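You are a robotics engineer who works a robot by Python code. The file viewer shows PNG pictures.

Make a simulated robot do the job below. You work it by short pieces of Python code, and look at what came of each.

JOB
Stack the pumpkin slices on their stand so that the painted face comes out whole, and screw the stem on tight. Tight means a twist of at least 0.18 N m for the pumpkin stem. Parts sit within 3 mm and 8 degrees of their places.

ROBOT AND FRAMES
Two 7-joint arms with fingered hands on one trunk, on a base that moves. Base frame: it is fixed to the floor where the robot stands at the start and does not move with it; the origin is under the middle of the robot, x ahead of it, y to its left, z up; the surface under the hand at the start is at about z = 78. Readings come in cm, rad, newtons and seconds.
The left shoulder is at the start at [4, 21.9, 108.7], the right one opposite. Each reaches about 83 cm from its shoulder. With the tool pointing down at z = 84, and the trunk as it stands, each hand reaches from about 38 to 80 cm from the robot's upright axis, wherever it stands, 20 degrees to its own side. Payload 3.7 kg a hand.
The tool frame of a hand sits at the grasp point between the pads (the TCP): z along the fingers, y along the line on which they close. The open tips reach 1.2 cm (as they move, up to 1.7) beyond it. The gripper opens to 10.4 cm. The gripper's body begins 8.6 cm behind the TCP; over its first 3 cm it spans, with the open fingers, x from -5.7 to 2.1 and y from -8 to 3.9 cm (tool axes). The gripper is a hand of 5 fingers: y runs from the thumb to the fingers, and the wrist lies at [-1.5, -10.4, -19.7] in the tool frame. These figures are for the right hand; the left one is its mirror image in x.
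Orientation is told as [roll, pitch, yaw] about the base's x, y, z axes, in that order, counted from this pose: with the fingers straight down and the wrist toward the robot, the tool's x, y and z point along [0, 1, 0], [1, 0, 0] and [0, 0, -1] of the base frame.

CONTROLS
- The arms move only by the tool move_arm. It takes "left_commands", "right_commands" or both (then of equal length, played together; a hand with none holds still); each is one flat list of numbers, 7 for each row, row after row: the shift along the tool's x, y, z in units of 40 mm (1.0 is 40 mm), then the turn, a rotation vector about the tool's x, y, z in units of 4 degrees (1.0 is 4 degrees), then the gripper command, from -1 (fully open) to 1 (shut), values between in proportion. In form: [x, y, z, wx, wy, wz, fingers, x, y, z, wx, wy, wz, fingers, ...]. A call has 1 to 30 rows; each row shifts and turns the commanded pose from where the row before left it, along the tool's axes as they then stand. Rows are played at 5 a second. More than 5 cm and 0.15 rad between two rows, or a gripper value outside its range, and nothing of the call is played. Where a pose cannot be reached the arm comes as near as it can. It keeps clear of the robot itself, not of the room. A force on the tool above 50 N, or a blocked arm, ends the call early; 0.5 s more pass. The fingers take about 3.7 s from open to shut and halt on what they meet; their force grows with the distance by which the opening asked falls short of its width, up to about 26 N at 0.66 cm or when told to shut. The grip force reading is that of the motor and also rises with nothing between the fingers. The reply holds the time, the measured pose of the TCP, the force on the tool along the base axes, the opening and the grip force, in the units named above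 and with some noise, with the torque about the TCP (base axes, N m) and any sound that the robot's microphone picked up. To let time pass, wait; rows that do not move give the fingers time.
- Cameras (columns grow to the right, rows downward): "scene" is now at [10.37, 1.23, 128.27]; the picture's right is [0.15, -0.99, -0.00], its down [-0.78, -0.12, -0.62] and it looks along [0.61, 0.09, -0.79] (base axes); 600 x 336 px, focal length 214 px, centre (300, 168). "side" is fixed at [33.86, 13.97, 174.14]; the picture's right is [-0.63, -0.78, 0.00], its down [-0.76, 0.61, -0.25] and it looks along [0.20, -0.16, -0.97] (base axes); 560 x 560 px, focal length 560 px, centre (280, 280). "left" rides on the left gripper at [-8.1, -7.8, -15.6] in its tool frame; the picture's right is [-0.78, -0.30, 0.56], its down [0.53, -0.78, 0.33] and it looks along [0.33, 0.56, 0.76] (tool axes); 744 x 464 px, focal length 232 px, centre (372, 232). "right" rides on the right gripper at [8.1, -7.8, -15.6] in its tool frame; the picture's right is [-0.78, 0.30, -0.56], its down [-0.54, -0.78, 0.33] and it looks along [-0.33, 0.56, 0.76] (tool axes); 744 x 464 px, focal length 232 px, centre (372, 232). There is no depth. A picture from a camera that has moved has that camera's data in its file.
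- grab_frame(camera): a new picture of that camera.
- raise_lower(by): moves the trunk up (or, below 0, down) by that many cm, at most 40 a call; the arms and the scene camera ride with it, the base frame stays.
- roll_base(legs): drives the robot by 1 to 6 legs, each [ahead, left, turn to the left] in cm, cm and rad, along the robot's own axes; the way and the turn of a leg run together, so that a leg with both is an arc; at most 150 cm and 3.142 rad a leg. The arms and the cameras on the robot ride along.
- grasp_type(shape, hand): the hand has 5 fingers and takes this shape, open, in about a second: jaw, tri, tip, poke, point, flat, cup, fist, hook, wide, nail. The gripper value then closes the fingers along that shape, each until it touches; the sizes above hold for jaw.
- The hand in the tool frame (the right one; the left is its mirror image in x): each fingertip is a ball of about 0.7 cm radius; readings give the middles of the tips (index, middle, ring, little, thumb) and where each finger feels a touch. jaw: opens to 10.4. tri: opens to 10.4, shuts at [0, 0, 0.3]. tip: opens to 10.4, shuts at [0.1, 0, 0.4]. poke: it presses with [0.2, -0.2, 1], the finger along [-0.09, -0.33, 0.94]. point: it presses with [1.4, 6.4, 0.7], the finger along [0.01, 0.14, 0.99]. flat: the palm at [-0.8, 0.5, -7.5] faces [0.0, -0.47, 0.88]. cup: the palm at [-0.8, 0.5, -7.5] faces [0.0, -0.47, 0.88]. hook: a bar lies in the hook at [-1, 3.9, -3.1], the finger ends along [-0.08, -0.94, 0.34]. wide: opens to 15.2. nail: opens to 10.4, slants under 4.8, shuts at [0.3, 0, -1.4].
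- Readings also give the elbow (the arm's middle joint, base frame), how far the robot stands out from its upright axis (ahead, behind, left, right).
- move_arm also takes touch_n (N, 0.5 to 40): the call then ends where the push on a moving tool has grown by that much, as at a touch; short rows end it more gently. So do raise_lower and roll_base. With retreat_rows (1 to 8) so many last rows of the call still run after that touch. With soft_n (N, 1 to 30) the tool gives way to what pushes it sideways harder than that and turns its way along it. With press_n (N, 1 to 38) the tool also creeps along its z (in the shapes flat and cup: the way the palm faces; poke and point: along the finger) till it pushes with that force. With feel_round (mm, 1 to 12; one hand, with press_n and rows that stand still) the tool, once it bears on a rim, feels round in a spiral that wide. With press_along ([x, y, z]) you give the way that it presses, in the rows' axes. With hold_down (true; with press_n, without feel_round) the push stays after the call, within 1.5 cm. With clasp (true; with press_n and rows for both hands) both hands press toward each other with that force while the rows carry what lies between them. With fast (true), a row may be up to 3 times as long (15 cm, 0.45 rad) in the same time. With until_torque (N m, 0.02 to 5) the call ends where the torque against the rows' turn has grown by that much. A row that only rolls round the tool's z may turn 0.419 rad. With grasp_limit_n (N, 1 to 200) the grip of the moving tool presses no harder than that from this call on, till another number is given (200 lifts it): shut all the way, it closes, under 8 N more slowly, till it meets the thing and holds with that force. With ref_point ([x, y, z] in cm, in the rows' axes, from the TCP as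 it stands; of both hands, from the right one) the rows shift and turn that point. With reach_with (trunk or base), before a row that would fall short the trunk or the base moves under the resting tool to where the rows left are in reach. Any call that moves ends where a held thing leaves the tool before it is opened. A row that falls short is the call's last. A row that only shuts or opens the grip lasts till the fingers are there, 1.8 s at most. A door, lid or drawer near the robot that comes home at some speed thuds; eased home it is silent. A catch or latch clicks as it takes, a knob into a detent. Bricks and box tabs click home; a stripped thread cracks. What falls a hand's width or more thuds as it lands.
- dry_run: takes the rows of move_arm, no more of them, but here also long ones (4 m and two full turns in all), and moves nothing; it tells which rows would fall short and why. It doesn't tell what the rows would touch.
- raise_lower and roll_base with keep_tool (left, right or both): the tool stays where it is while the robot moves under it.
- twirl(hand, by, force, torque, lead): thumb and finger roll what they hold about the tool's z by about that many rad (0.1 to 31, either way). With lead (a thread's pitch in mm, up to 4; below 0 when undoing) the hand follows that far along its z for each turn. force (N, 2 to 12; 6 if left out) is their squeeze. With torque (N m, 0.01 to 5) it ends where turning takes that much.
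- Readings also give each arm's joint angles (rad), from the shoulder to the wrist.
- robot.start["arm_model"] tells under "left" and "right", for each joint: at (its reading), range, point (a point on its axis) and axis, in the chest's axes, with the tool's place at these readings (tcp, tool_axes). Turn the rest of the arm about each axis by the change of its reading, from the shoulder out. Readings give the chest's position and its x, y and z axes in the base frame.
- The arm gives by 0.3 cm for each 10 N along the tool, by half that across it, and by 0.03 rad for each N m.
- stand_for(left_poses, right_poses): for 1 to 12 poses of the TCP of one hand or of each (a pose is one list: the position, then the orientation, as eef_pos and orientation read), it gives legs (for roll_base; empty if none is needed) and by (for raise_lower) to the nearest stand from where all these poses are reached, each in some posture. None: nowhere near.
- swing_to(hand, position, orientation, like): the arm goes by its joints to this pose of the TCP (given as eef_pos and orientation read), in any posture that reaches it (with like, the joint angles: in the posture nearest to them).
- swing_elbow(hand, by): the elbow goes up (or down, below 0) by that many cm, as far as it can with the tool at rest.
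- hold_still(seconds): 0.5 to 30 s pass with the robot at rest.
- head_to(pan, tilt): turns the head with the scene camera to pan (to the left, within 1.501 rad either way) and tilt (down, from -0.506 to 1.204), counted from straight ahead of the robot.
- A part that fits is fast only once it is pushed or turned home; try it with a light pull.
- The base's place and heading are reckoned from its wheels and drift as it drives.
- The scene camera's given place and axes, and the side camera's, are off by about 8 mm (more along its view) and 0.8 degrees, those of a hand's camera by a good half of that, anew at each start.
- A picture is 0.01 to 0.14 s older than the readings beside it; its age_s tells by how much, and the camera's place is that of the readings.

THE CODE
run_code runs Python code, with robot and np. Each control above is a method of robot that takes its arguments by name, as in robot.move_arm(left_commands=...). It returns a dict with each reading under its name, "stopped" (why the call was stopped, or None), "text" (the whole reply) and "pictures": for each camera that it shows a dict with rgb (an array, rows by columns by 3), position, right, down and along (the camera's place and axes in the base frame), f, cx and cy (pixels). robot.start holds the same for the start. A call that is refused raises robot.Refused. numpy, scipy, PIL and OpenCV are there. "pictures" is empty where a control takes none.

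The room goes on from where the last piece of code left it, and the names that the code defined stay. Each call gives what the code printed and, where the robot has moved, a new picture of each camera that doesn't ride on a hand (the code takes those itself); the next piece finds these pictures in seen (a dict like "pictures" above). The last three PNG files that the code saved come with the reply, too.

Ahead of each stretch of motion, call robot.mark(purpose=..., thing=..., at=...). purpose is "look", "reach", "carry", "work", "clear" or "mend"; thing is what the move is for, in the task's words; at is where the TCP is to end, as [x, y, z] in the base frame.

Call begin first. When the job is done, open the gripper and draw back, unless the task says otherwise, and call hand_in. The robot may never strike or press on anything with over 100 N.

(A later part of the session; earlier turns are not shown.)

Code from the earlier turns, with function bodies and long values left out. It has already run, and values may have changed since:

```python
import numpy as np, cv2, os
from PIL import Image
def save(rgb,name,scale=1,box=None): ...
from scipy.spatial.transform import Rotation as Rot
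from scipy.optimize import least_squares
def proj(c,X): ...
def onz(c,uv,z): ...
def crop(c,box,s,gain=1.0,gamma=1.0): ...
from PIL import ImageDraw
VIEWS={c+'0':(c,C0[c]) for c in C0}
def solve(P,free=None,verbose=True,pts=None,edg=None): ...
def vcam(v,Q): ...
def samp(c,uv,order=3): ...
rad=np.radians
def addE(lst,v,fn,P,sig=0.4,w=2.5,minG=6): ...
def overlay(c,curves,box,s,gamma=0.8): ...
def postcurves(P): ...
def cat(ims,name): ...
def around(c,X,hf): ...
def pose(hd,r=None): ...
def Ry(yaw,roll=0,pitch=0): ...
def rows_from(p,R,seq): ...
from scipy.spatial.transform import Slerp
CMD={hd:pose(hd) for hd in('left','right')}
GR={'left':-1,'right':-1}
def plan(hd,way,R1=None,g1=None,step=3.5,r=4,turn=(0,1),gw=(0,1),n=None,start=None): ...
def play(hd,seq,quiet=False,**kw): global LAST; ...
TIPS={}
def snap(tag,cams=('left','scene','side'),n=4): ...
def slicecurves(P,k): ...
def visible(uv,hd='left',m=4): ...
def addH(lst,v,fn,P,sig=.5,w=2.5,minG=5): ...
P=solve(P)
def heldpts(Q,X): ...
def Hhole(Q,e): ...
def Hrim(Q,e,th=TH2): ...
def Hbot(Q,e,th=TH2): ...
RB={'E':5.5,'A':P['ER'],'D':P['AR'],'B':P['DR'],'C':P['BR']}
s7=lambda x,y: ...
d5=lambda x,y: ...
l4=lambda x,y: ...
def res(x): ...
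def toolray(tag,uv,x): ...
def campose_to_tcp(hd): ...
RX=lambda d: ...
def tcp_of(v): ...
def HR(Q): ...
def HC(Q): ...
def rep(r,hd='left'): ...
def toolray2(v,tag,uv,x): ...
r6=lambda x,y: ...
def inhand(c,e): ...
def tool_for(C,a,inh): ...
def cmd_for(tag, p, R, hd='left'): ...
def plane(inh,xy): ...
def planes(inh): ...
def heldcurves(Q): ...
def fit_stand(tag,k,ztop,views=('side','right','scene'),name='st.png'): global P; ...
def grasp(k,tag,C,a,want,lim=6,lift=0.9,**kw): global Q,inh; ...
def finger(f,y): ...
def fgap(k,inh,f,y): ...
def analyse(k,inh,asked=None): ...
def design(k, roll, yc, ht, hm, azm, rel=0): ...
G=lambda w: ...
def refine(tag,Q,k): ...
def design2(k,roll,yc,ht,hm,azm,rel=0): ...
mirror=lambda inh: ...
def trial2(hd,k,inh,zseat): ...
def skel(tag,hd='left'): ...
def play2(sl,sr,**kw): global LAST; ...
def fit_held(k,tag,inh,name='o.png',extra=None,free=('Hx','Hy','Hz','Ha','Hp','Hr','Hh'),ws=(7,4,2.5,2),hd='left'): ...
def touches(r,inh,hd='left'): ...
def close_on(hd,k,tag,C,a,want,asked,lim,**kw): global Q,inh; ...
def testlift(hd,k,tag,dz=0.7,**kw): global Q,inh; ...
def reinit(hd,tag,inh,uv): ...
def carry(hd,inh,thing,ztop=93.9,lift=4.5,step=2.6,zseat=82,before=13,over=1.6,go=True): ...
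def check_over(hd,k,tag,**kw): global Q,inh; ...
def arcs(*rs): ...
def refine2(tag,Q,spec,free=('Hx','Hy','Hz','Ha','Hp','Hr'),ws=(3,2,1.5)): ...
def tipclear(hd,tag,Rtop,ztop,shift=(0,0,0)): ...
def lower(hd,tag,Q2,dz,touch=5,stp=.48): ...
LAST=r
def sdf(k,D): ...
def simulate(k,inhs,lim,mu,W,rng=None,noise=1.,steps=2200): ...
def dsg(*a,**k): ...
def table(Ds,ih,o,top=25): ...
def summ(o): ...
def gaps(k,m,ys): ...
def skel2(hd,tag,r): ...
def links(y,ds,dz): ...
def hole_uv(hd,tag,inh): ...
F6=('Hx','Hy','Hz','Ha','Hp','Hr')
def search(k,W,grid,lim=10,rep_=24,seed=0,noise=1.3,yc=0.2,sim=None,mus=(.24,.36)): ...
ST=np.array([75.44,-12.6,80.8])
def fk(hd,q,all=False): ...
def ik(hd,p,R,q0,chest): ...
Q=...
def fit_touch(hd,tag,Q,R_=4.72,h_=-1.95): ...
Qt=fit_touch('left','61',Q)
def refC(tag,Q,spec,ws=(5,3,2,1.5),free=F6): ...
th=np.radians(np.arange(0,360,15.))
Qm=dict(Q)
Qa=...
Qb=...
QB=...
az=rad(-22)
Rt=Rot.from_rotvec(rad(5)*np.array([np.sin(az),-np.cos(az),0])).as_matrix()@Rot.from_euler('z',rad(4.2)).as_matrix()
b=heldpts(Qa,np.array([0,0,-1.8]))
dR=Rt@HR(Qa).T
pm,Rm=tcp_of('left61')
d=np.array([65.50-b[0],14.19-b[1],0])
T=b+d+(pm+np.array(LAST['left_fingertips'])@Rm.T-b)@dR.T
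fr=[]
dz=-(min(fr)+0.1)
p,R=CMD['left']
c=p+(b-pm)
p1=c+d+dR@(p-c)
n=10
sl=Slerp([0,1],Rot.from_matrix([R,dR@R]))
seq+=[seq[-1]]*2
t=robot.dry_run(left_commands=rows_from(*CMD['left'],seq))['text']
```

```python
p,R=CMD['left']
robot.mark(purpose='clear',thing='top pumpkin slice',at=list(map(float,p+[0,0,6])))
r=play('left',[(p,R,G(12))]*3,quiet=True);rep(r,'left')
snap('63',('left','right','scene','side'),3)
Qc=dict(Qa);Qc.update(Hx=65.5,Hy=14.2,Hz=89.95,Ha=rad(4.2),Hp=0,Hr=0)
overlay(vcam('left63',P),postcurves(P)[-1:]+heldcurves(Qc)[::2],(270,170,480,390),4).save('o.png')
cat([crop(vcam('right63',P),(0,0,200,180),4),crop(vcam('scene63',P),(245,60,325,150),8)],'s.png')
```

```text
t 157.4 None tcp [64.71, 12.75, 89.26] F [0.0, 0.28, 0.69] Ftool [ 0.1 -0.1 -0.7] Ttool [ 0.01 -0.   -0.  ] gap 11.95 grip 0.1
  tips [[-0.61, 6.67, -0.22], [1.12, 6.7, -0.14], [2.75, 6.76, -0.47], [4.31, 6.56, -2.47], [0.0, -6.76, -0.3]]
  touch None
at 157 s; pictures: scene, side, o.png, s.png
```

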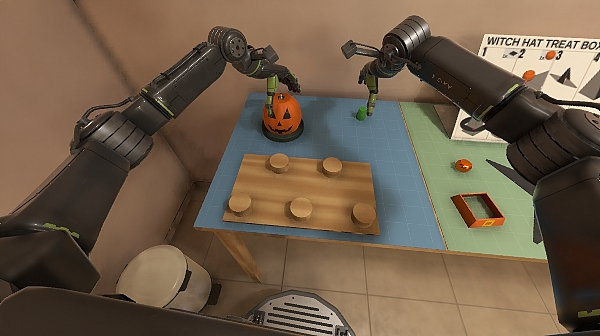

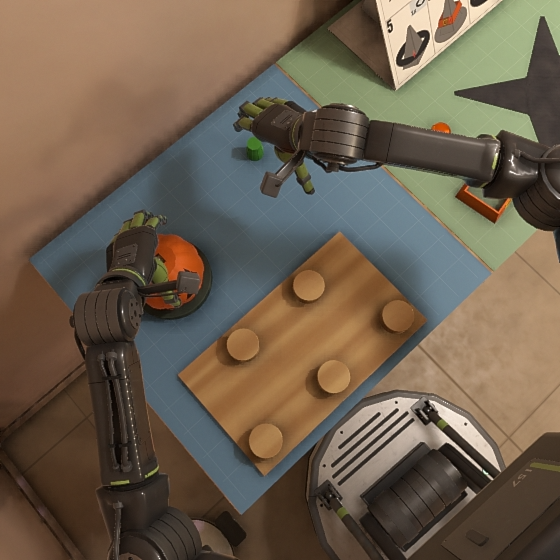

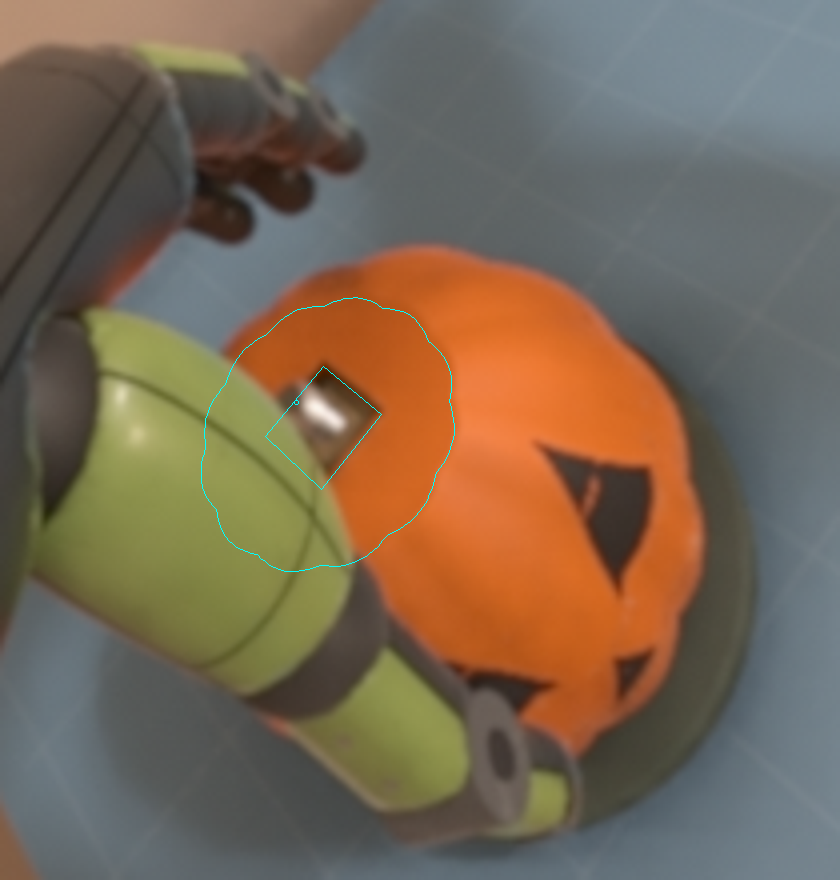

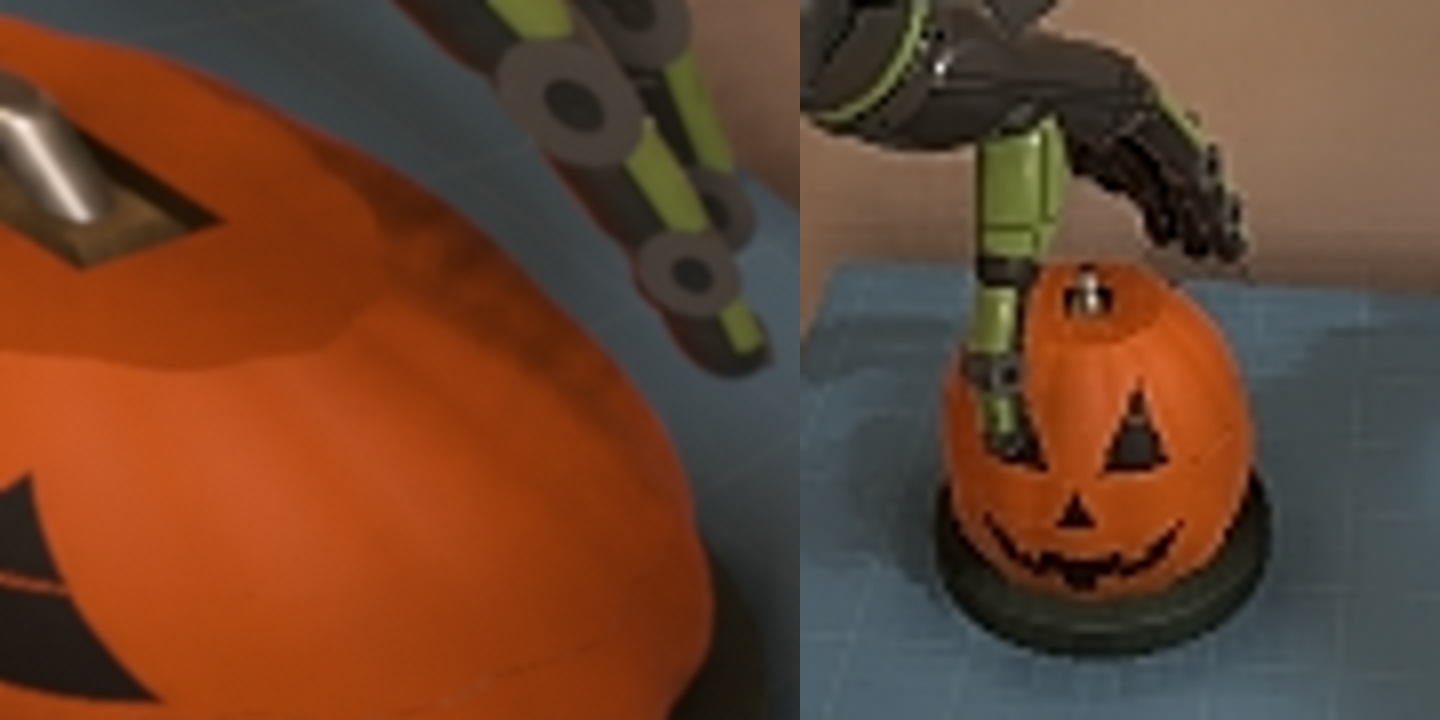

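```python
cat([crop(vcam('right63',P),(335,220,395,275),12,gamma=.7),crop(vcam('side63',P),(238,130,272,166),18,gamma=.7),crop(vcam('scene63',P),(350,100,376,126),18,gamma=.7)],'a.png')
p0,R0=CMD['right']
for sh in([8,-2],[10,-3],[9,-1]):
  o=np.r_[sh,0]
  for y1,y2 in((5,15),(0,25)):
    S3=np.array([65.5,14.2,0])-o
    seq=[(ST-o+[0,0,8],Ry(y1),0),(ST-o,Ry(y1),0),(ST-o+[0,3,14],Ry(y1),0),(S3+[0,0,97],Ry(y2),0),(S3+[0,0,93],Ry(y2),0),(S3+[0,0,93],Ry(y2-20),0),(S3+[0,0,93],Ry(y2-35),0),(S3+[0,0,93],Ry(y2-50),0)]
    print(sh,y1,y2,robot.dry_run(right_commands=rows_from(p0,R0,seq))['text'].split('\n')[0][:140])
c=vcam('right34',P);print([onz(c,u,0).round(0) for u in[(210,400),(150,464)]])
print(LAST['left_elbow'],LAST['stands out'])
```

```text
[8, -2] 5 15 right hand would fall short: row 4, 5, 6, 7, 8 (row 4: the arm would meet the other arm; short by 1.1 cm and 0.0 rad; no clear posture reach
[8, -2] 0 25 right hand would fall short: row 4, 5, 6, 7, 8 (row 4: the arm would meet the other arm; short by 1.5 cm and 0.017 rad; no clear posture rea
[10, -3] 5 15 right hand would fall short: row 4, 5, 6, 7, 8 (row 4: the arm would meet the other arm; short by 2.2 cm and 0.017 rad; no clear posture rea
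[10, -3] 0 25 right hand would fall short: row 4, 5, 6, 7, 8 (row 4: the arm would meet the other arm; short by 2.8 cm and 0.052 rad; no clear posture rea
[9, -1] 5 15 right hand would fall short: row 8 (row 8: joint 2 at its end (1 is at the shoulder); short by 0.1 cm and 0.14 rad; no clear posture reaches
[9, -1] 0 25 right hand would fall short: row 4 (row 4: the arm would meet the other arm; short by 0.7 cm and 0.017 rad; another posture of the arm reach
[array([-49.,  80.,   0.]), array([-77.,  75.,   0.])]
[31.27, 36.28, 100.67] [76.5, 38.6, 43.9, 39.2]
at 157 s; pictures: scene, side, a.png
```

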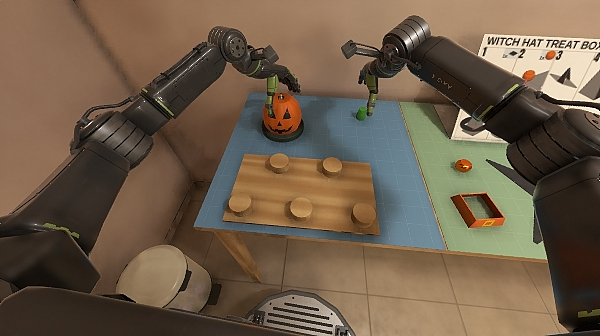

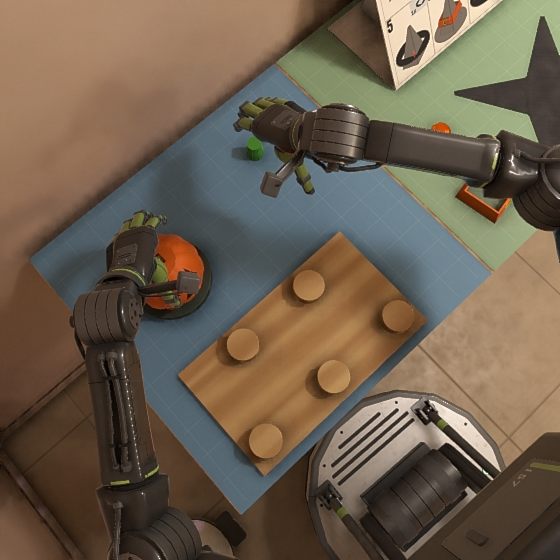

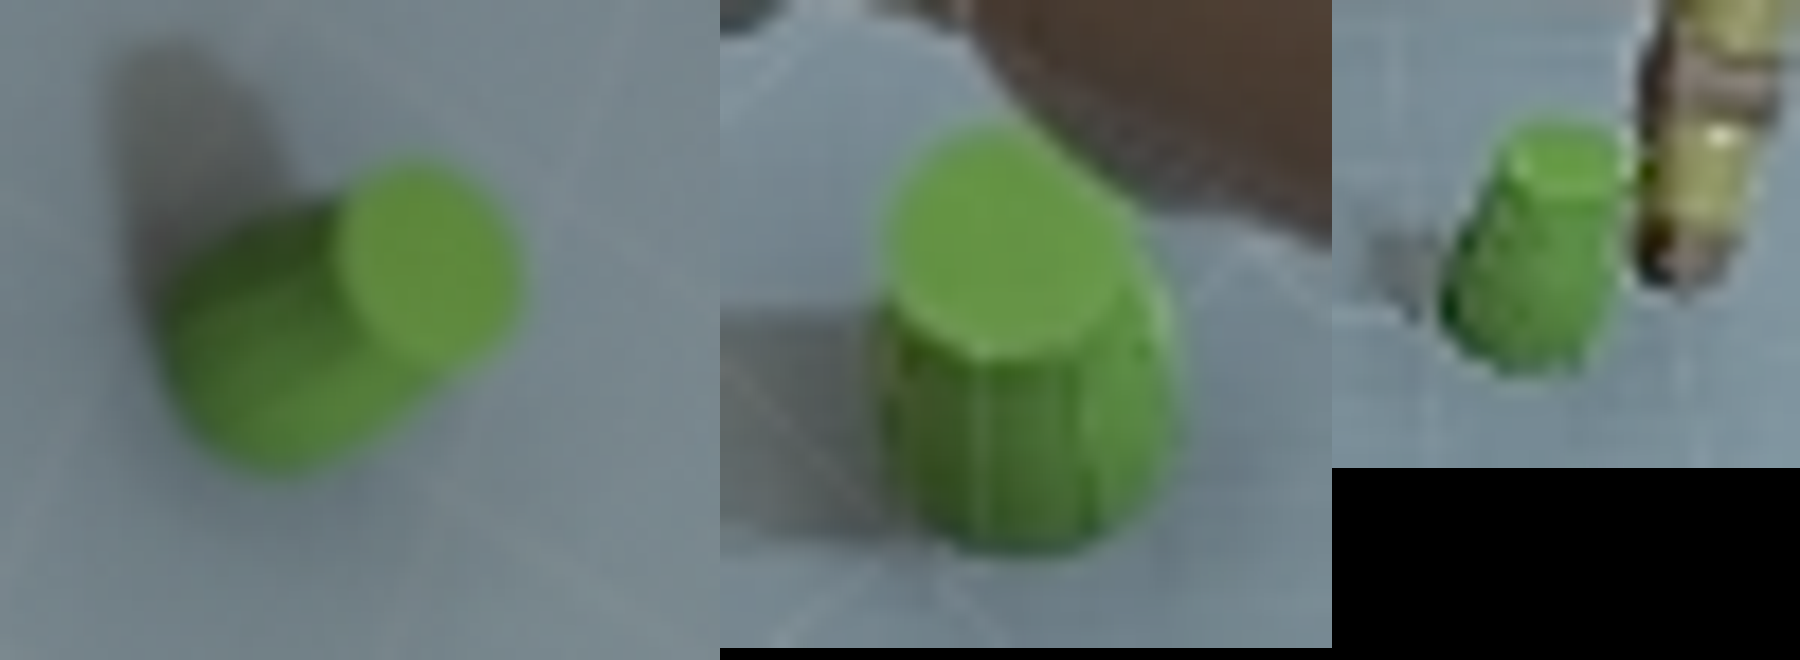

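```python
p0=CMD['left'][0]
seq=plan('left',[p0+[0,0,7],[50,35,96]],Ry(-18),turn=(.25,1),step=3.6,r=3.5)
t=robot.dry_run(left_commands=rows_from(*CMD['left'],seq))['text'];print(t,len(seq))
if t.startswith('every'):
    robot.mark(purpose='clear',thing='top pumpkin slice',at=[50,35,96])
    r=play('left',seq,quiet=True);rep(r,'left');print(LAST['left_elbow'],LAST['stands out'])
    snap('64',('left','right','scene','side'),4)
    p0,R0=CMD['right']
    for sh in([8,-2],[10,-3],[9,-1]):
      o=np.r_[sh,0]
      for y1,y2 in((5,15),(5,30)):
        S3=np.array([65.5,14.2,0])-o
        seq=[(ST-o+[0,0,8],Ry(y1),0),(ST-o-[0,0,1.2],Ry(y1),0),(ST-o+[0,3,14],Ry(y1),0),(S3+[0,0,97],Ry(y2),0),(S3+[0,0,92],Ry(y2),0),(S3+[0,0,92],Ry(y2-20),0),(S3+[0,0,92],Ry(y2-35),0),(S3+[0,0,92],Ry(y2-50),0)]
        print(sh,y1,y2,robot.dry_run(right_commands=rows_from(p0,R0,seq))['text'].split('\n')[0][:140])
    save(VIEWS['left64'][1]['rgb'],'l.png',2)
    cat([crop(vcam('side64',P),(100,205,230,335),5),crop(vcam('scene64',P),(245,60,325,150),8)],'s.png')
```

```text
every row is in reach
left fingertips at the last pose, as now bent (base frame): [[56.3, 32.2, 96.2], [56.8, 33.8, 96.1], [57.4, 35.4, 96.4], [57.6, 36.9, 98.5], [43.6, 37.0, 96.3]] 13
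t 161.1 None tcp [50.12, 34.78, 95.75] F [0.6, -0.2, 0.5] Ftool [-0.   0.6 -0.5] Ttool [0.   0.   0.01] gap 11.95 grip 0.1
  tips [[-0.61, 6.67, -0.22], [1.12, 6.7, -0.14], [2.75, 6.76, -0.47], [4.27, 6.42, -2.42], [0.0, -6.76, -0.3]]
  touch None
[15.93, 51.17, 105.29] [76.4, 38.6, 58.5, 39.0]
[8, -2] 5 15 right hand would fall short: row 8 (row 8: joint 2 at its end (1 is at the shoulder); short by 0.1 cm and 0.279 rad; no clear posture reache
[8, -2] 5 30 every row is in reach
[10, -3] 5 15 right hand would fall short: row 8 (row 8: joint 2 at its end (1 is at the shoulder); short by 0.1 cm and 0.279 rad; no clear posture reache
[10, -3] 5 30 every row is in reach
[9, -1] 5 15 right hand would fall short: row 8 (row 8: joint 2 at its end (1 is at the shoulder); short by 0.2 cm and 0.122 rad; no clear posture reache
[9, -1] 5 30 every row is in reach
at 161 s; pictures: scene, side, l.png, s.png
```

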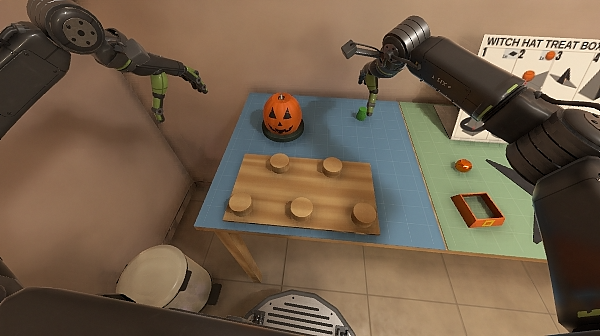

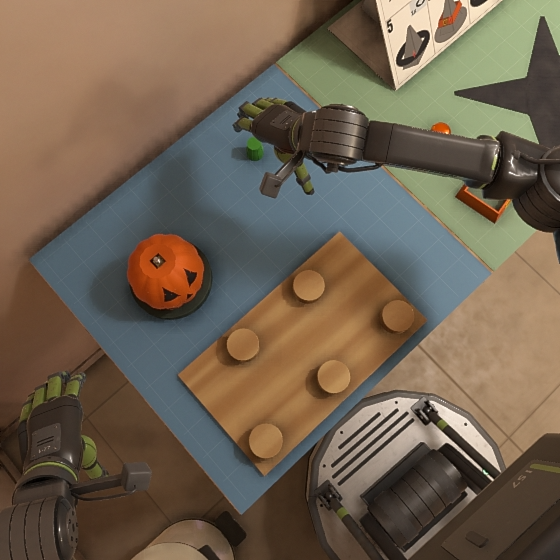

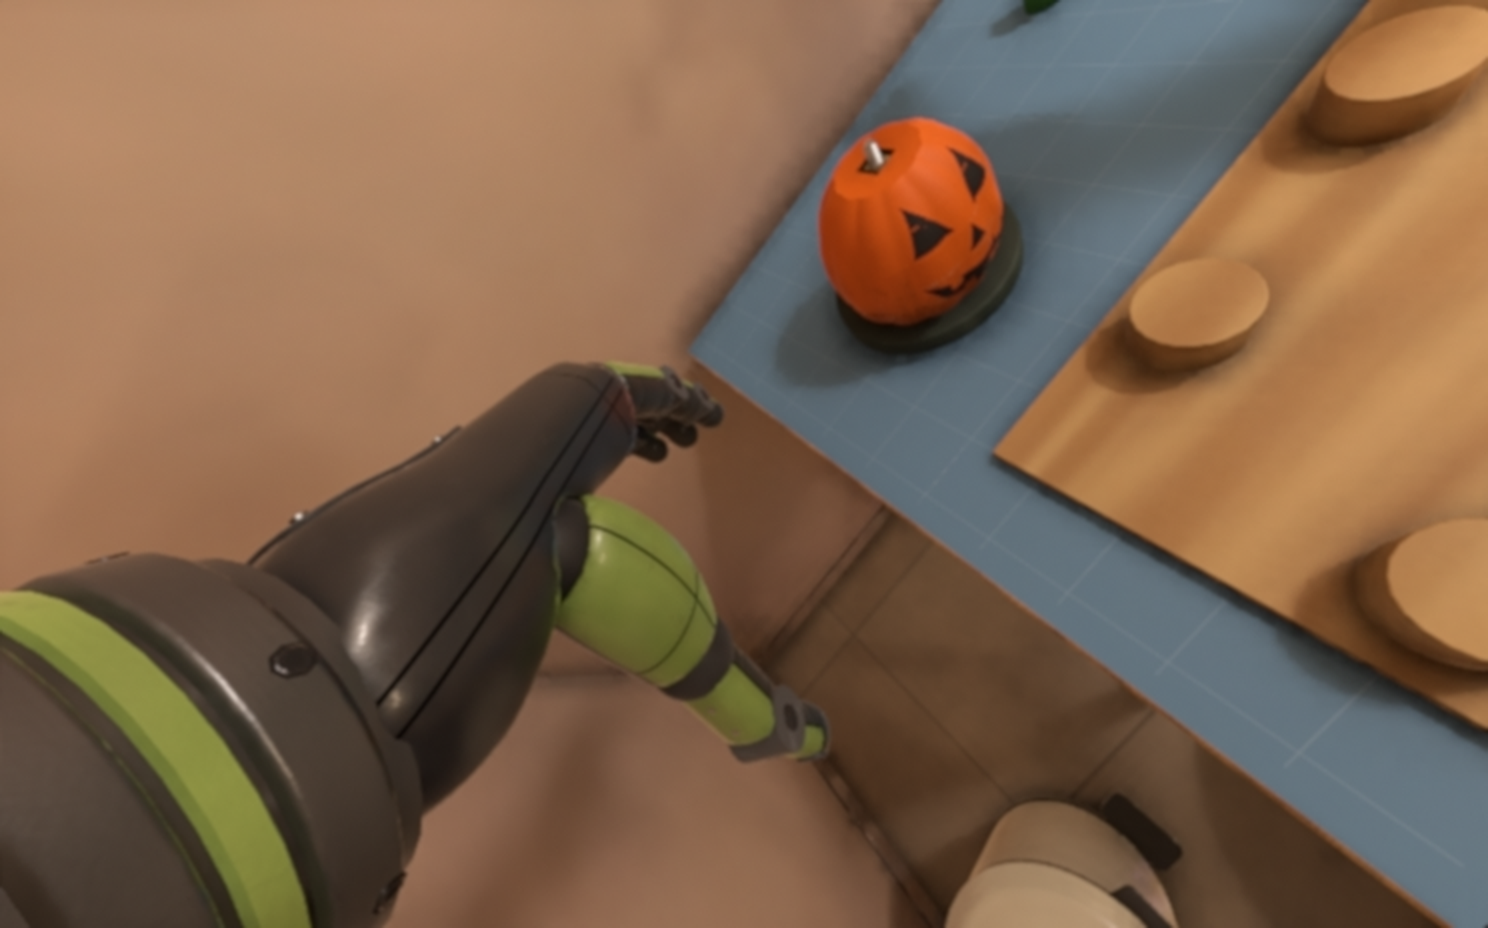

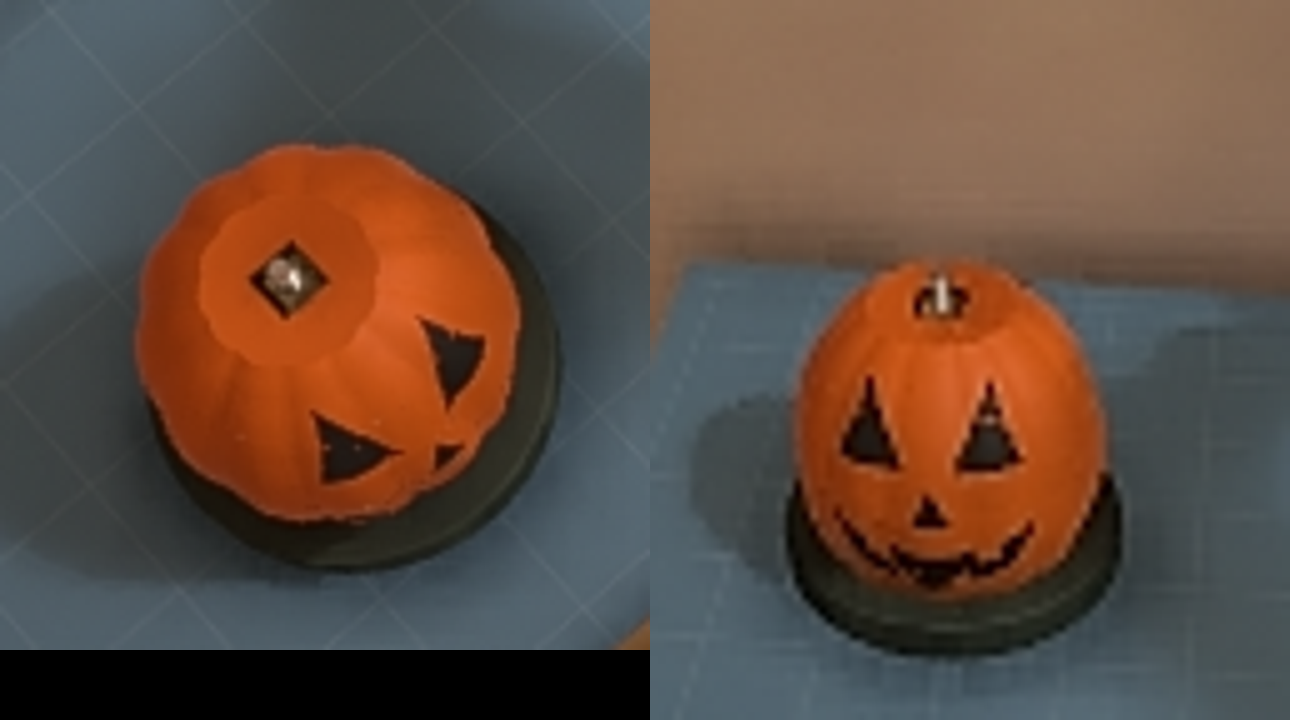

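```python
cd=vcam('side64',P);cs=vcam('scene64',P);cl=vcam('left64',P)
print('table far edge',onz(cd,(278,63),77.8),onz(cd,(32,258),77.8))
print('back wall foot',onz(cl,(445,258),0),onz(cl,(385,334),0),'left wall foot',onz(cl,(418,380),0),onz(cl,(474,455),0),onz(cs,(202,186),0),onz(cs,(168,244),0))
print('bin pedal',onz(cs,(221,284),3),onz(cs,(217,305),3),'leg',onz(cs,(262,282),0),onz(cs,(261,273),0))
print('base edge',[onz(cd,u,12).round(0).tolist() for u in[(305,480),(307,460),(315,442)]])
```

```text
table far edge [ 87.94 -28.25  77.8 ] [84.58 31.35 77.8 ]
back wall foot [84.75 32.82  0.  ] [80.67 81.61  0.  ] left wall foot [55.99 80.77  0.  ] [26.84 79.09  0.  ] [82.71 80.17  0.  ] [40.96 82.35 -0.  ]
bin pedal [25.22 42.65  3.  ] [16.13 41.14  3.  ] leg [29.82 22.43  0.  ] [34.03 24.11  0.  ]
base edge [[18.0, 19.0, 12.0], [21.0, 15.0, 12.0], [24.0, 11.0, 12.0]]
at 161 s; pictures: none, as the robot has not moved
```

```python
robot.mark(purpose='reach',thing='pumpkin stem',at=[75.44,-12.6,80.0])
r=robot.grasp_type(shape='tip',hand='right');LAST=r;GR['right']=-1;rep(r,'right')
b0=np.array(r['robot x, y, heading'])
r=robot.roll_base(legs=[[8,-2,0]]);LAST=r;rep(r,'right');print(r['robot x, y, heading'],r['chest position'])
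snap('65',('right','left','scene','side'),5)
for hd in('left','right'): CMD[hd]=pose(hd)
print(CMD['right'][0],tcp_of('right65')[0])
circ=lambda c,r_,z,th=np.linspace(0,2*np.pi,60):np.c_[c[0]+r_*np.cos(th),c[1]+r_*np.sin(th),np.full(len(th),z)]
c=vcam('right65',P);bx=around(c,[75.44,-12.6,80],32)
cat([crop(c,(270,170,480,390),3.5),overlay(c,[circ(ST,1.4,77.8),circ(ST,1.2,81.9)],bx,12)],'o.png')
```

```text
t 162.0 None tcp [67.0, -10.51, 91.16] F [0.2, -1.0, -0.6] Ftool [-1.   0.1  0.6] Ttool [ 0.01 -0.01  0.03] gap 9.91 grip 0.1
  tips [[0.0, 5.85, 0.24], [-0.87, -0.34, -4.5], [-2.61, -0.68, -5.15], [-3.69, -0.93, -5.72], [0.22, -6.03, 0.1]]
  touch None
t 163.7 None tcp [75.08, -12.68, 91.03] F [-1.4, 0.1, 0.0] Ftool [ 0.2 -1.4  0. ] Ttool [-0.01 -0.   -0.  ] gap 10.17 grip 0.1
  tips [[-0.03, 5.79, 0.23], [-0.81, -0.33, -4.72], [-2.49, -0.68, -5.53], [-3.65, -0.87, -6.16], [0.08, -5.89, 0.24]]
  touch None
[8.1, -2.11, -0.005] [8.37, -1.75, 108.67]
[ 75.08 -12.68  91.03] [ 75.01 -12.54  91.14]
at 164 s; pictures: scene, side, o.png
```

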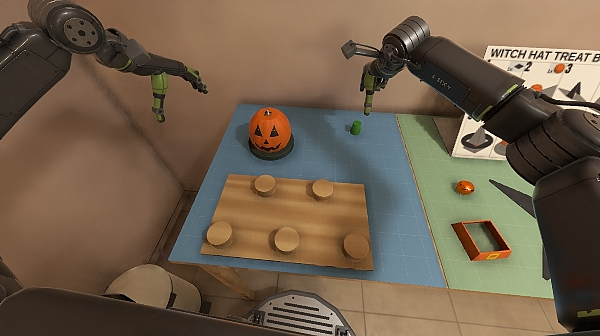

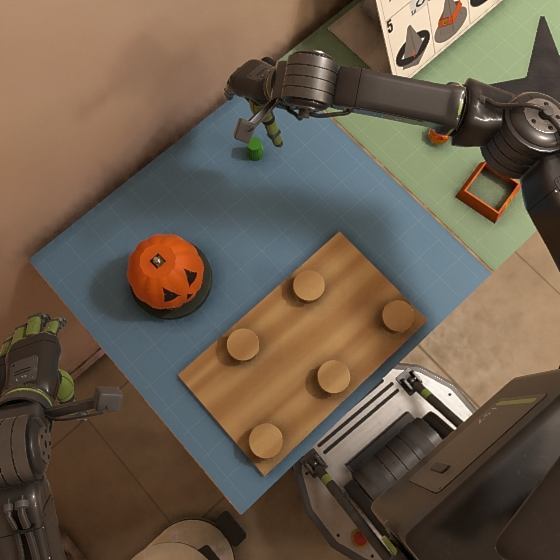

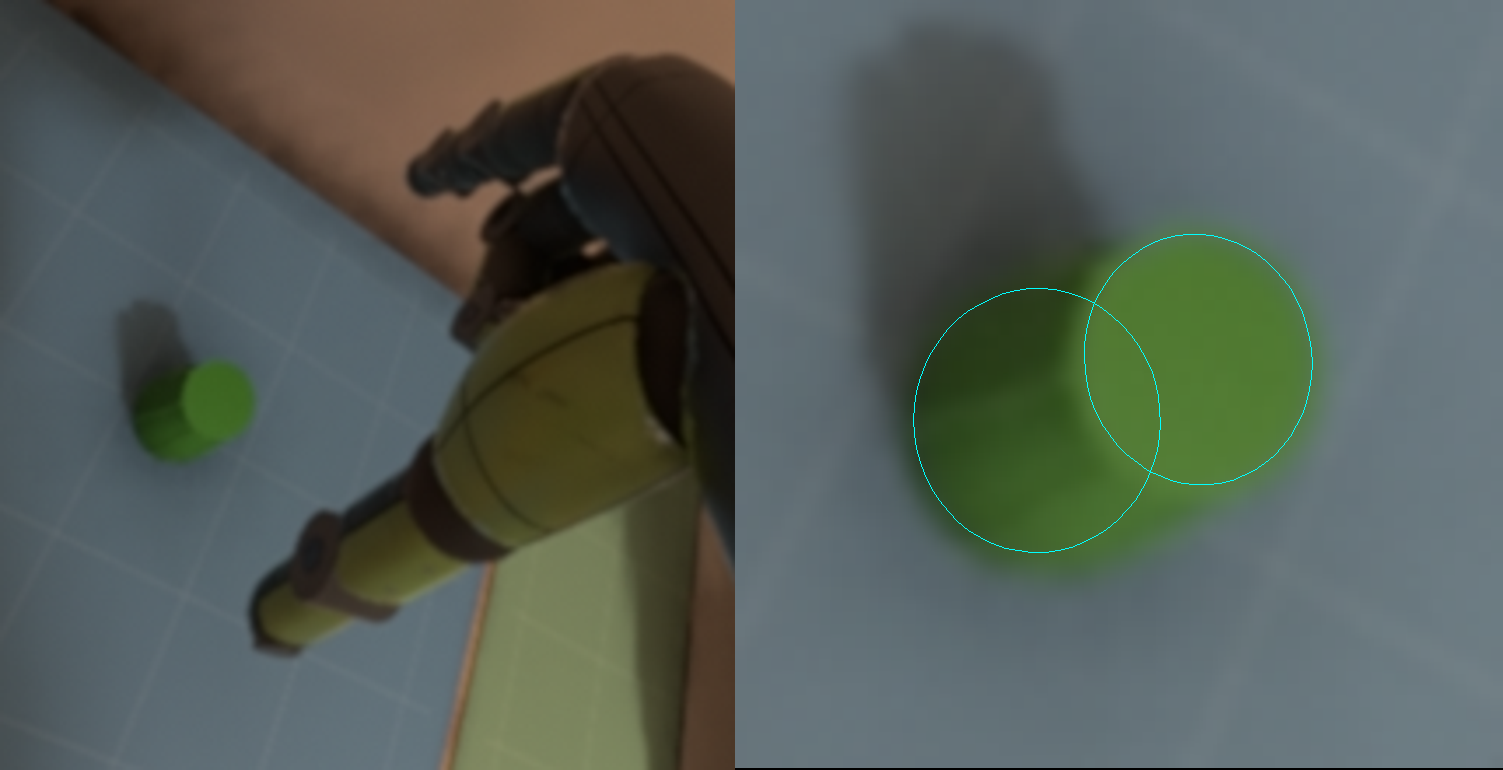

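```python
L=[]
for v in VIEWS:
    c=vcam(v,P);X=np.array([[75.44,-12.6,77.8],[75.44,-12.6,81.9]]);d=X[0]-c['position']
    if d@c['along']<=1: continue
    uv=proj(c,X);H,W=c['rgb'].shape[:2]
    if (uv>12).all() and (uv[:,0]<W-12).all() and (uv[:,1]<H-12).all():
        m=uv.mean(0).astype(int);px=c['rgb'][m[1],m[0]]
        if px[1]>1.3*px[0] and px[1]>1.5*px[2]: L.append((round(float(np.linalg.norm(uv[0]-uv[1])),1),v))
L.sort(reverse=True);print(L[:40])
sel=[];seenl=set()
for l,v in L:
    if round(l) not in seenl: seenl.add(round(l));sel.append((l,v))
cat([crop(vcam(v,P),around(vcam(v,P),[75.44,-12.6,79.8],int(l*1.1)+4),180/(int(l*1.1)+4),gamma=.7) for l,v in sel[:5]],'a.png');print(sel[:5])
```

```text
[(37.6, 'right43'), (37.5, 'right44'), (37.4, 'right42'), (36.3, 'right41'), (33.8, 'right40'), (28.6, 'right49'), (28.5, 'right51'), (28.4, 'right50'), (27.8, 'right52'), (27.8, 'left24'), (26.7, 'right46'), (26.6, 'right53'), (26.4, 'right48'), (26.4, 'right47'), (26.1, 'right45'), (26.0, 'right39'), (24.3, 'left30'), (23.7, 'leftw'), (23.6, 'left0'), (23.4, 'left22'), (23.2, 'left21'), (23.0, 'left23'), (22.8, 'left25g'), (22.6, 'left63'), (22.6, 'left62'), (22.6, 'left20'), (22.4, 'left19'), (22.2, 'left2'), (22.1, 'left61'), (22.0, 'left26'), (22.0, 'left25l'), (21.7, 'left14'), (21.6, 'left25'), (21.6, 'left15'), (21.4, 'left27g'), (21.3, 'left13'), (21.2, 'left27'), (21.0, 'left28'), (20.9, 'left17'), (20.9, 'left16')]
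[(37.6, 'right43'), (37.4, 'right42'), (36.3, 'right41'), (33.8, 'right40'), (28.6, 'right49')]
at 164 s; pictures: a.png
```

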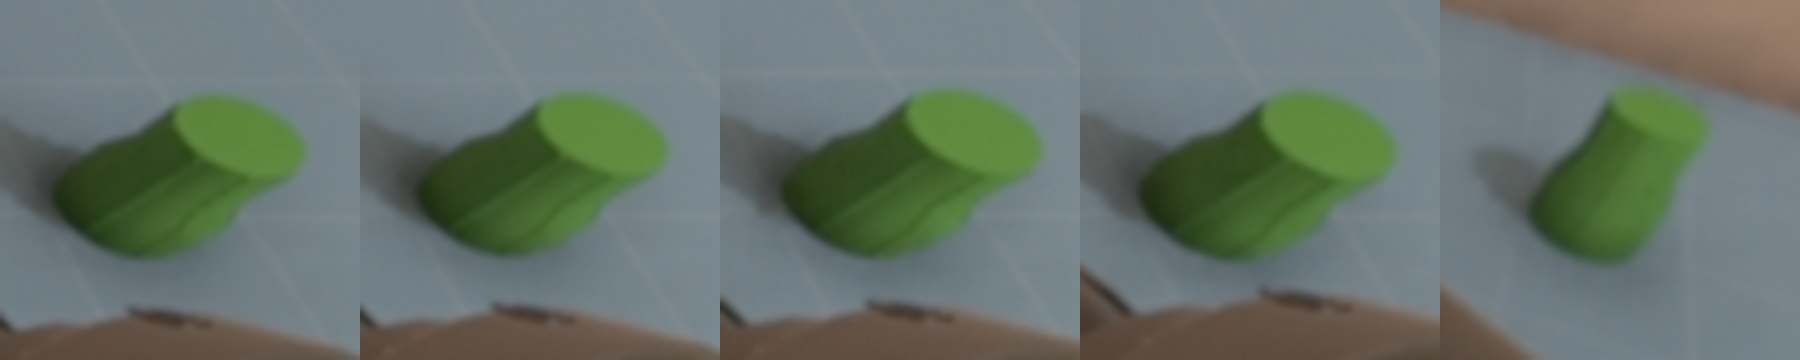

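```python
def greenmask(c,uv):
    px=samp(c,uv);return (px[...,1]/(px[...,2]+1))
out=[]
for v in['right44','right49','left24','left0']:
    c=vcam(v,P);d=np.array([75.44,-12.6])-c['position'][:2];d/=np.linalg.norm(d);e=np.array([d[1],-d[0],0])
    s=np.linspace(-3,3,360);z=np.linspace(83.3,76.3,420);X=np.array([75.44,-12.6,0])+s[None,:,None]*e+z[:,None,None]*np.array([0,0,1.])
    im=samp(c,proj(c,X.reshape(-1,3)).reshape(420,360,2));g=im[...,1]-im[...,2]
    I=Image.fromarray((255*(np.clip(im,0,255)/255)**.7).astype(np.uint8));D=ImageDraw.Draw(I)
    for zz in(77.8,78.8,79.8,80.8,81.8): D.line([(0,(83.3-zz)*60),(30,(83.3-zz)*60)],fill='red');D.line([(330,(83.3-zz)*60),(360,(83.3-zz)*60)],fill='red')
    out.append(I);b=im[...,2];rows=[]
    for zz in np.arange(77.8,82.1,.4):
        row=b[int((83.3-zz)*60)];lo=row[120:240].min();l=np.where(row[:180]>(lo+row[40:60].mean())/2)[0].max();r_=180+np.where(row[180:]>(row[200:230].mean()+row[300:320].mean())/2)[0].min();rows.append((round(zz,1),round((s[r_]-s[l])/2,2),round((s[r_]+s[l])/2,2)))
    print(v,np.degrees(np.arctan2(c['position'][2]-80,np.linalg.norm(c['position'][:2]-[75.44,-12.6]))).round(),[(float(a),float(b_),float(c_)) for a,b_,c_ in rows])
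cat(out,'a.png')
```

```text
right44 40.0 [(77.8, 1.61, -0.1), (78.2, 1.65, -0.08), (78.6, 1.65, -0.08), (79.0, 1.64, -0.06), (79.4, 1.62, -0.06), (79.8, 1.5, -0.06), (80.2, 1.37, -0.06), (80.6, 1.33, -0.07), (81.0, 1.35, -0.05), (81.4, 1.36, -0.07), (81.8, 1.32, -0.06)]
right49 26.0 [(77.8, 1.5, -0.11), (78.2, 1.62, -0.11), (78.6, 1.64, -0.09), (79.0, 1.62, -0.09), (79.4, 1.61, -0.08), (79.8, 1.51, -0.07), (80.2, 1.38, -0.07), (80.6, 1.3, -0.09), (81.0, 1.3, -0.1), (81.4, 1.3, -0.11), (81.8, 1.3, -0.12)]
left24 26.0 [(77.8, 1.53, 0.08), (78.2, 1.6, 0.12), (78.6, 1.62, 0.13), (79.0, 1.59, 0.11), (79.4, 1.59, 0.11), (79.8, 1.49, 0.11), (80.2, 1.35, 0.09), (80.6, 1.31, 0.1), (81.0, 1.3, 0.1), (81.4, 1.32, 0.11), (81.8, 1.3, 0.08)]
left0 42.0 [(77.8, 1.56, 0.0), (78.2, 1.6, 0.03), (78.6, 1.61, 0.02), (79.0, 1.59, 0.04), (79.4, 1.57, 0.03), (79.8, 1.52, -0.01), (80.2, 1.4, 0.01), (80.6, 1.3, 0.03), (81.0, 1.31, 0.03), (81.4, 1.33, 0.02), (81.8, 1.3, -0.03)]
at 164 s; pictures: a.png
```

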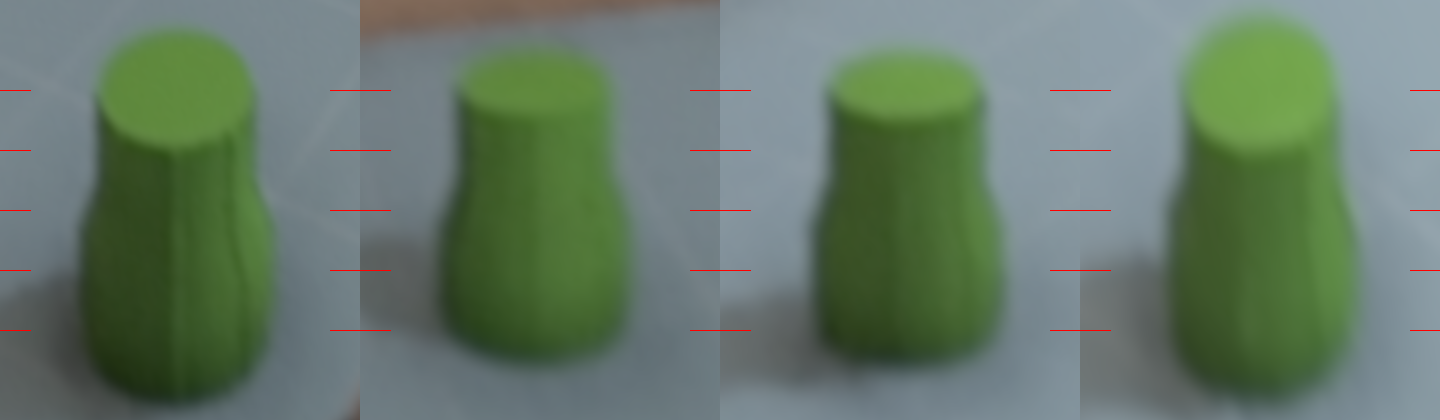

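```python
GT=lambda w:1-2*w/10.4
def stem_top(v,X0,r_=1.3,ths=None,free=('Tx','Ty'),ws=(4,2.5,2)):
    Q=dict(P);Q.update(Tx=X0[0],Ty=X0[1],Tz=X0[2],Tr=r_);th=np.linspace(0,2*np.pi,40,endpoint=False) if ths is None else ths
    for w in ws:
        L=[];addE(L,v,lambda Q,e:circ([Q['Tx'],Q['Ty']],Q['Tr'],Q['Tz'],th+e),Q,.4,w,2);Q=solve(Q,list(free)+['Tr'],w==ws[-1],[],L)
    return np.array([Q['Tx'],Q['Ty'],Q['Tz']])
X=stem_top('right65',[75.44,-12.6,81.85])
p,R=cmd_for('65',np.array([X[0],X[1],81.5]),Ry(5),'right')
seq=plan('right',[p],R,g1=GT(4.6),gw=(0,.8),n=9);seq+=[seq[-1]]
r=play('right',seq,quiet=True);rep(r,'right')
snap('66',('right',),4);p,R=tcp_of('right66')
X=stem_top('right66',X);print(p,X,R.T@(X-p),np.degrees(LAST['right_orientation']))
c=vcam('right66',P);bx=around(c,X-[0,0,2],50)
cat([crop(c,(270,170,480,390),3.5),overlay(c,[circ(X,1.6,78.2),circ(X,1.3,81.85)],bx,7.5)],'o.png')
```

```text
rms 0.798100203813341 40
Tx=75.391±0.012, Ty=-12.629±0.013, Tr=1.304±0.009
t 165.8 None tcp [75.52, -12.66, 81.38] F [0.1, 0.0, -0.4] Ftool [-0.   0.1  0.4] Ttool [-0.03 -0.05 -0.  ] gap 4.63 grip 0.1
  tips [[-0.01, 2.97, 0.39], [-0.81, -0.33, -4.72], [-2.49, -0.68, -5.53], [-3.76, -0.81, -6.23], [-0.04, -3.14, 0.32]]
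  touch None
rms 1.8671619329946512 18
Tx=75.102±0.021, Ty=-12.244±0.025, Tr=1.371±0.018
[ 75.6  -12.53  81.35] [ 75.1  -12.24  81.85] [ 0.33 -0.47 -0.5 ] [0.23 0.   4.81]
at 166 s; pictures: scene, side, o.png
```

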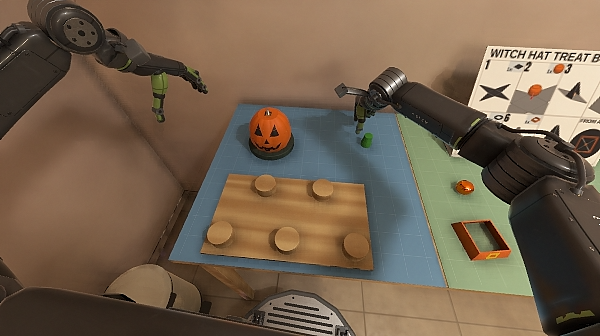

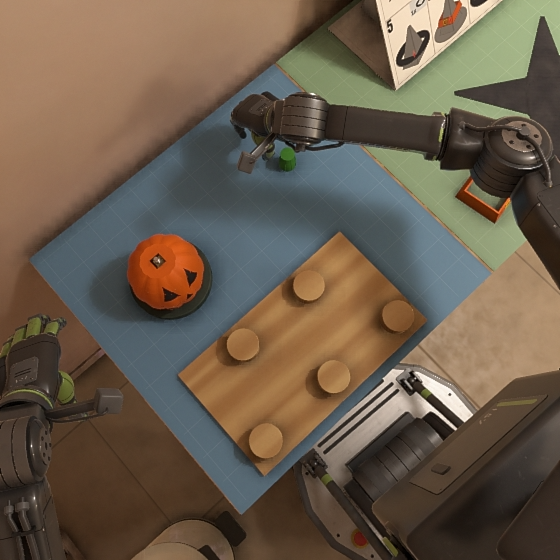

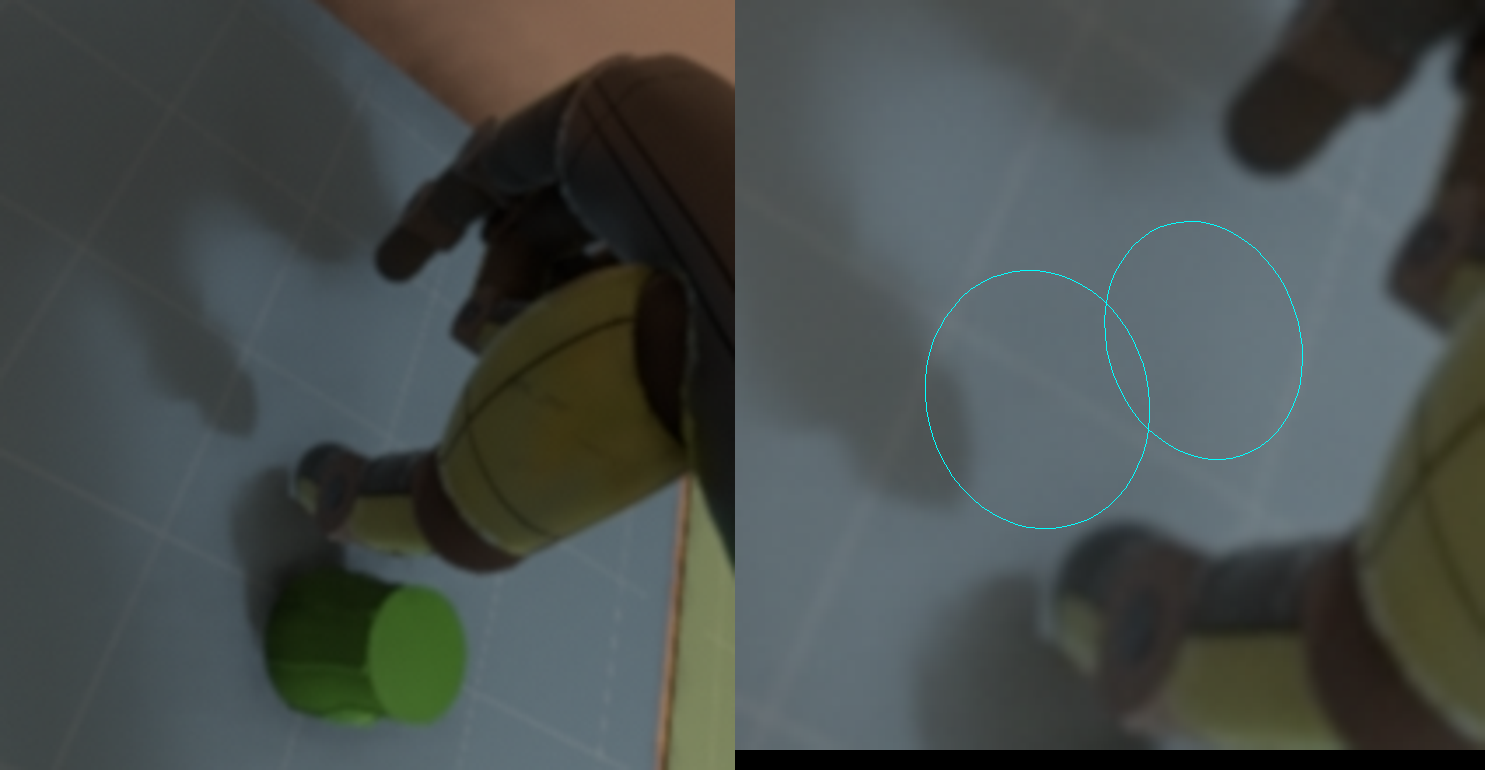

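```python
print(LAST['text'])
snap('67',('right','side','scene','left'),4)
c=vcam('right67',P);X=onz(c,(270+417/3.5,170+655/3.5),81.85);X=stem_top('right67',X);print(X)
X66=stem_top('right66',X)
Xs=stem_top('side67',X,ws=(3,2));print(Xs)
bx=around(c,X-[0,0,2],50);cd=vcam('side67',P)
cat([overlay(c,[circ(X,1.6,78.2),circ(X,1.3,81.85)],bx,7),crop(cd,(215,90,335,210),6)],'o.png')
a=VIEWS['side65'][1]['rgb'].astype(float);b=VIEWS['side67'][1]['rgb'].astype(float);save(np.clip(np.abs(a-b)*4,0,255),'d.png',1.5)
```

```text
t: 165.8
left_eef_pos: [58.28, 32.88, 95.82]
left_orientation: [-0.003, 0.005, -0.323]
left_contact_force: [-0.3, -0.1, -0.2]
left_torque: [0.02, -0.01, -0.02]
left_finger_gap: 11.95
left_grasp_force: 0.1
left_shape: wide
left_fingertips: [[-0.61, 6.67, -0.22], [1.12, 6.7, -0.14], [2.75, 6.76, -0.47], [4.27, 6.42, -2.42], [0.0, -6.76, -0.3]]
left_joint angles: [1.164, 1.22, -0.829, 1.799, 1.393, -1.316, 0.19]
left_elbow: [24.14, 49.22, 105.08]
right_eef_pos: [75.52, -12.66, 81.38]
right_orientation: [0.004, 0.0, 0.084]
right_contact_force: [0.1, 0.0, -0.4]
right_torque: [-0.05, -0.03, 0.0]
right_finger_gap: 4.63
right_grasp_force: 0.1
right_shape: tip
right_fingertips: [[-0.01, 2.97, 0.39], [-0.81, -0.33, -4.72], [-2.49, -0.68, -5.53], [-3.76, -0.81, -6.23], [-0.04, -3.14, 0.32]]
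right_joint angles: [1.361, 0.354, -1.433, 1.091, -2.203, 1.03, -2.375]
right_elbow: [41.72, -33.09, 103.0]
right joints allow a turn about the tool's z of: [1.047, -0.349]
trunk travel left (down, up): [-32.5, 14.7]
robot x, y, heading: [8.09, -2.11, -0.005]
stands out: [72.7, 38.6, 58.5, 38.1]
chest position: [8.35, -1.73, 108.67]
chest axes: [[1.0, -0.0029, -0.0024], [0.0029, 1.0, -0.0014], [0.0024, 0.0014, 1.0]]
head pan, tilt: [0.148, 0.902]
rms 0.904940018249831 39
Tx=70.118±0.008, Ty=-16.062±0.008, Tr=1.303±0.006
[ 70.12 -16.06  81.85]
rms 0.8885247402423238 39
Tx=70.115±0.008, Ty=-16.063±0.008, Tr=1.304±0.006
rms 1.0805008758776447 39
Tx=69.995±0.023, Ty=-16.046±0.023, Tr=1.338±0.016
[ 70.   -16.05  81.85]
at 166 s; pictures: o.png, d.png
```

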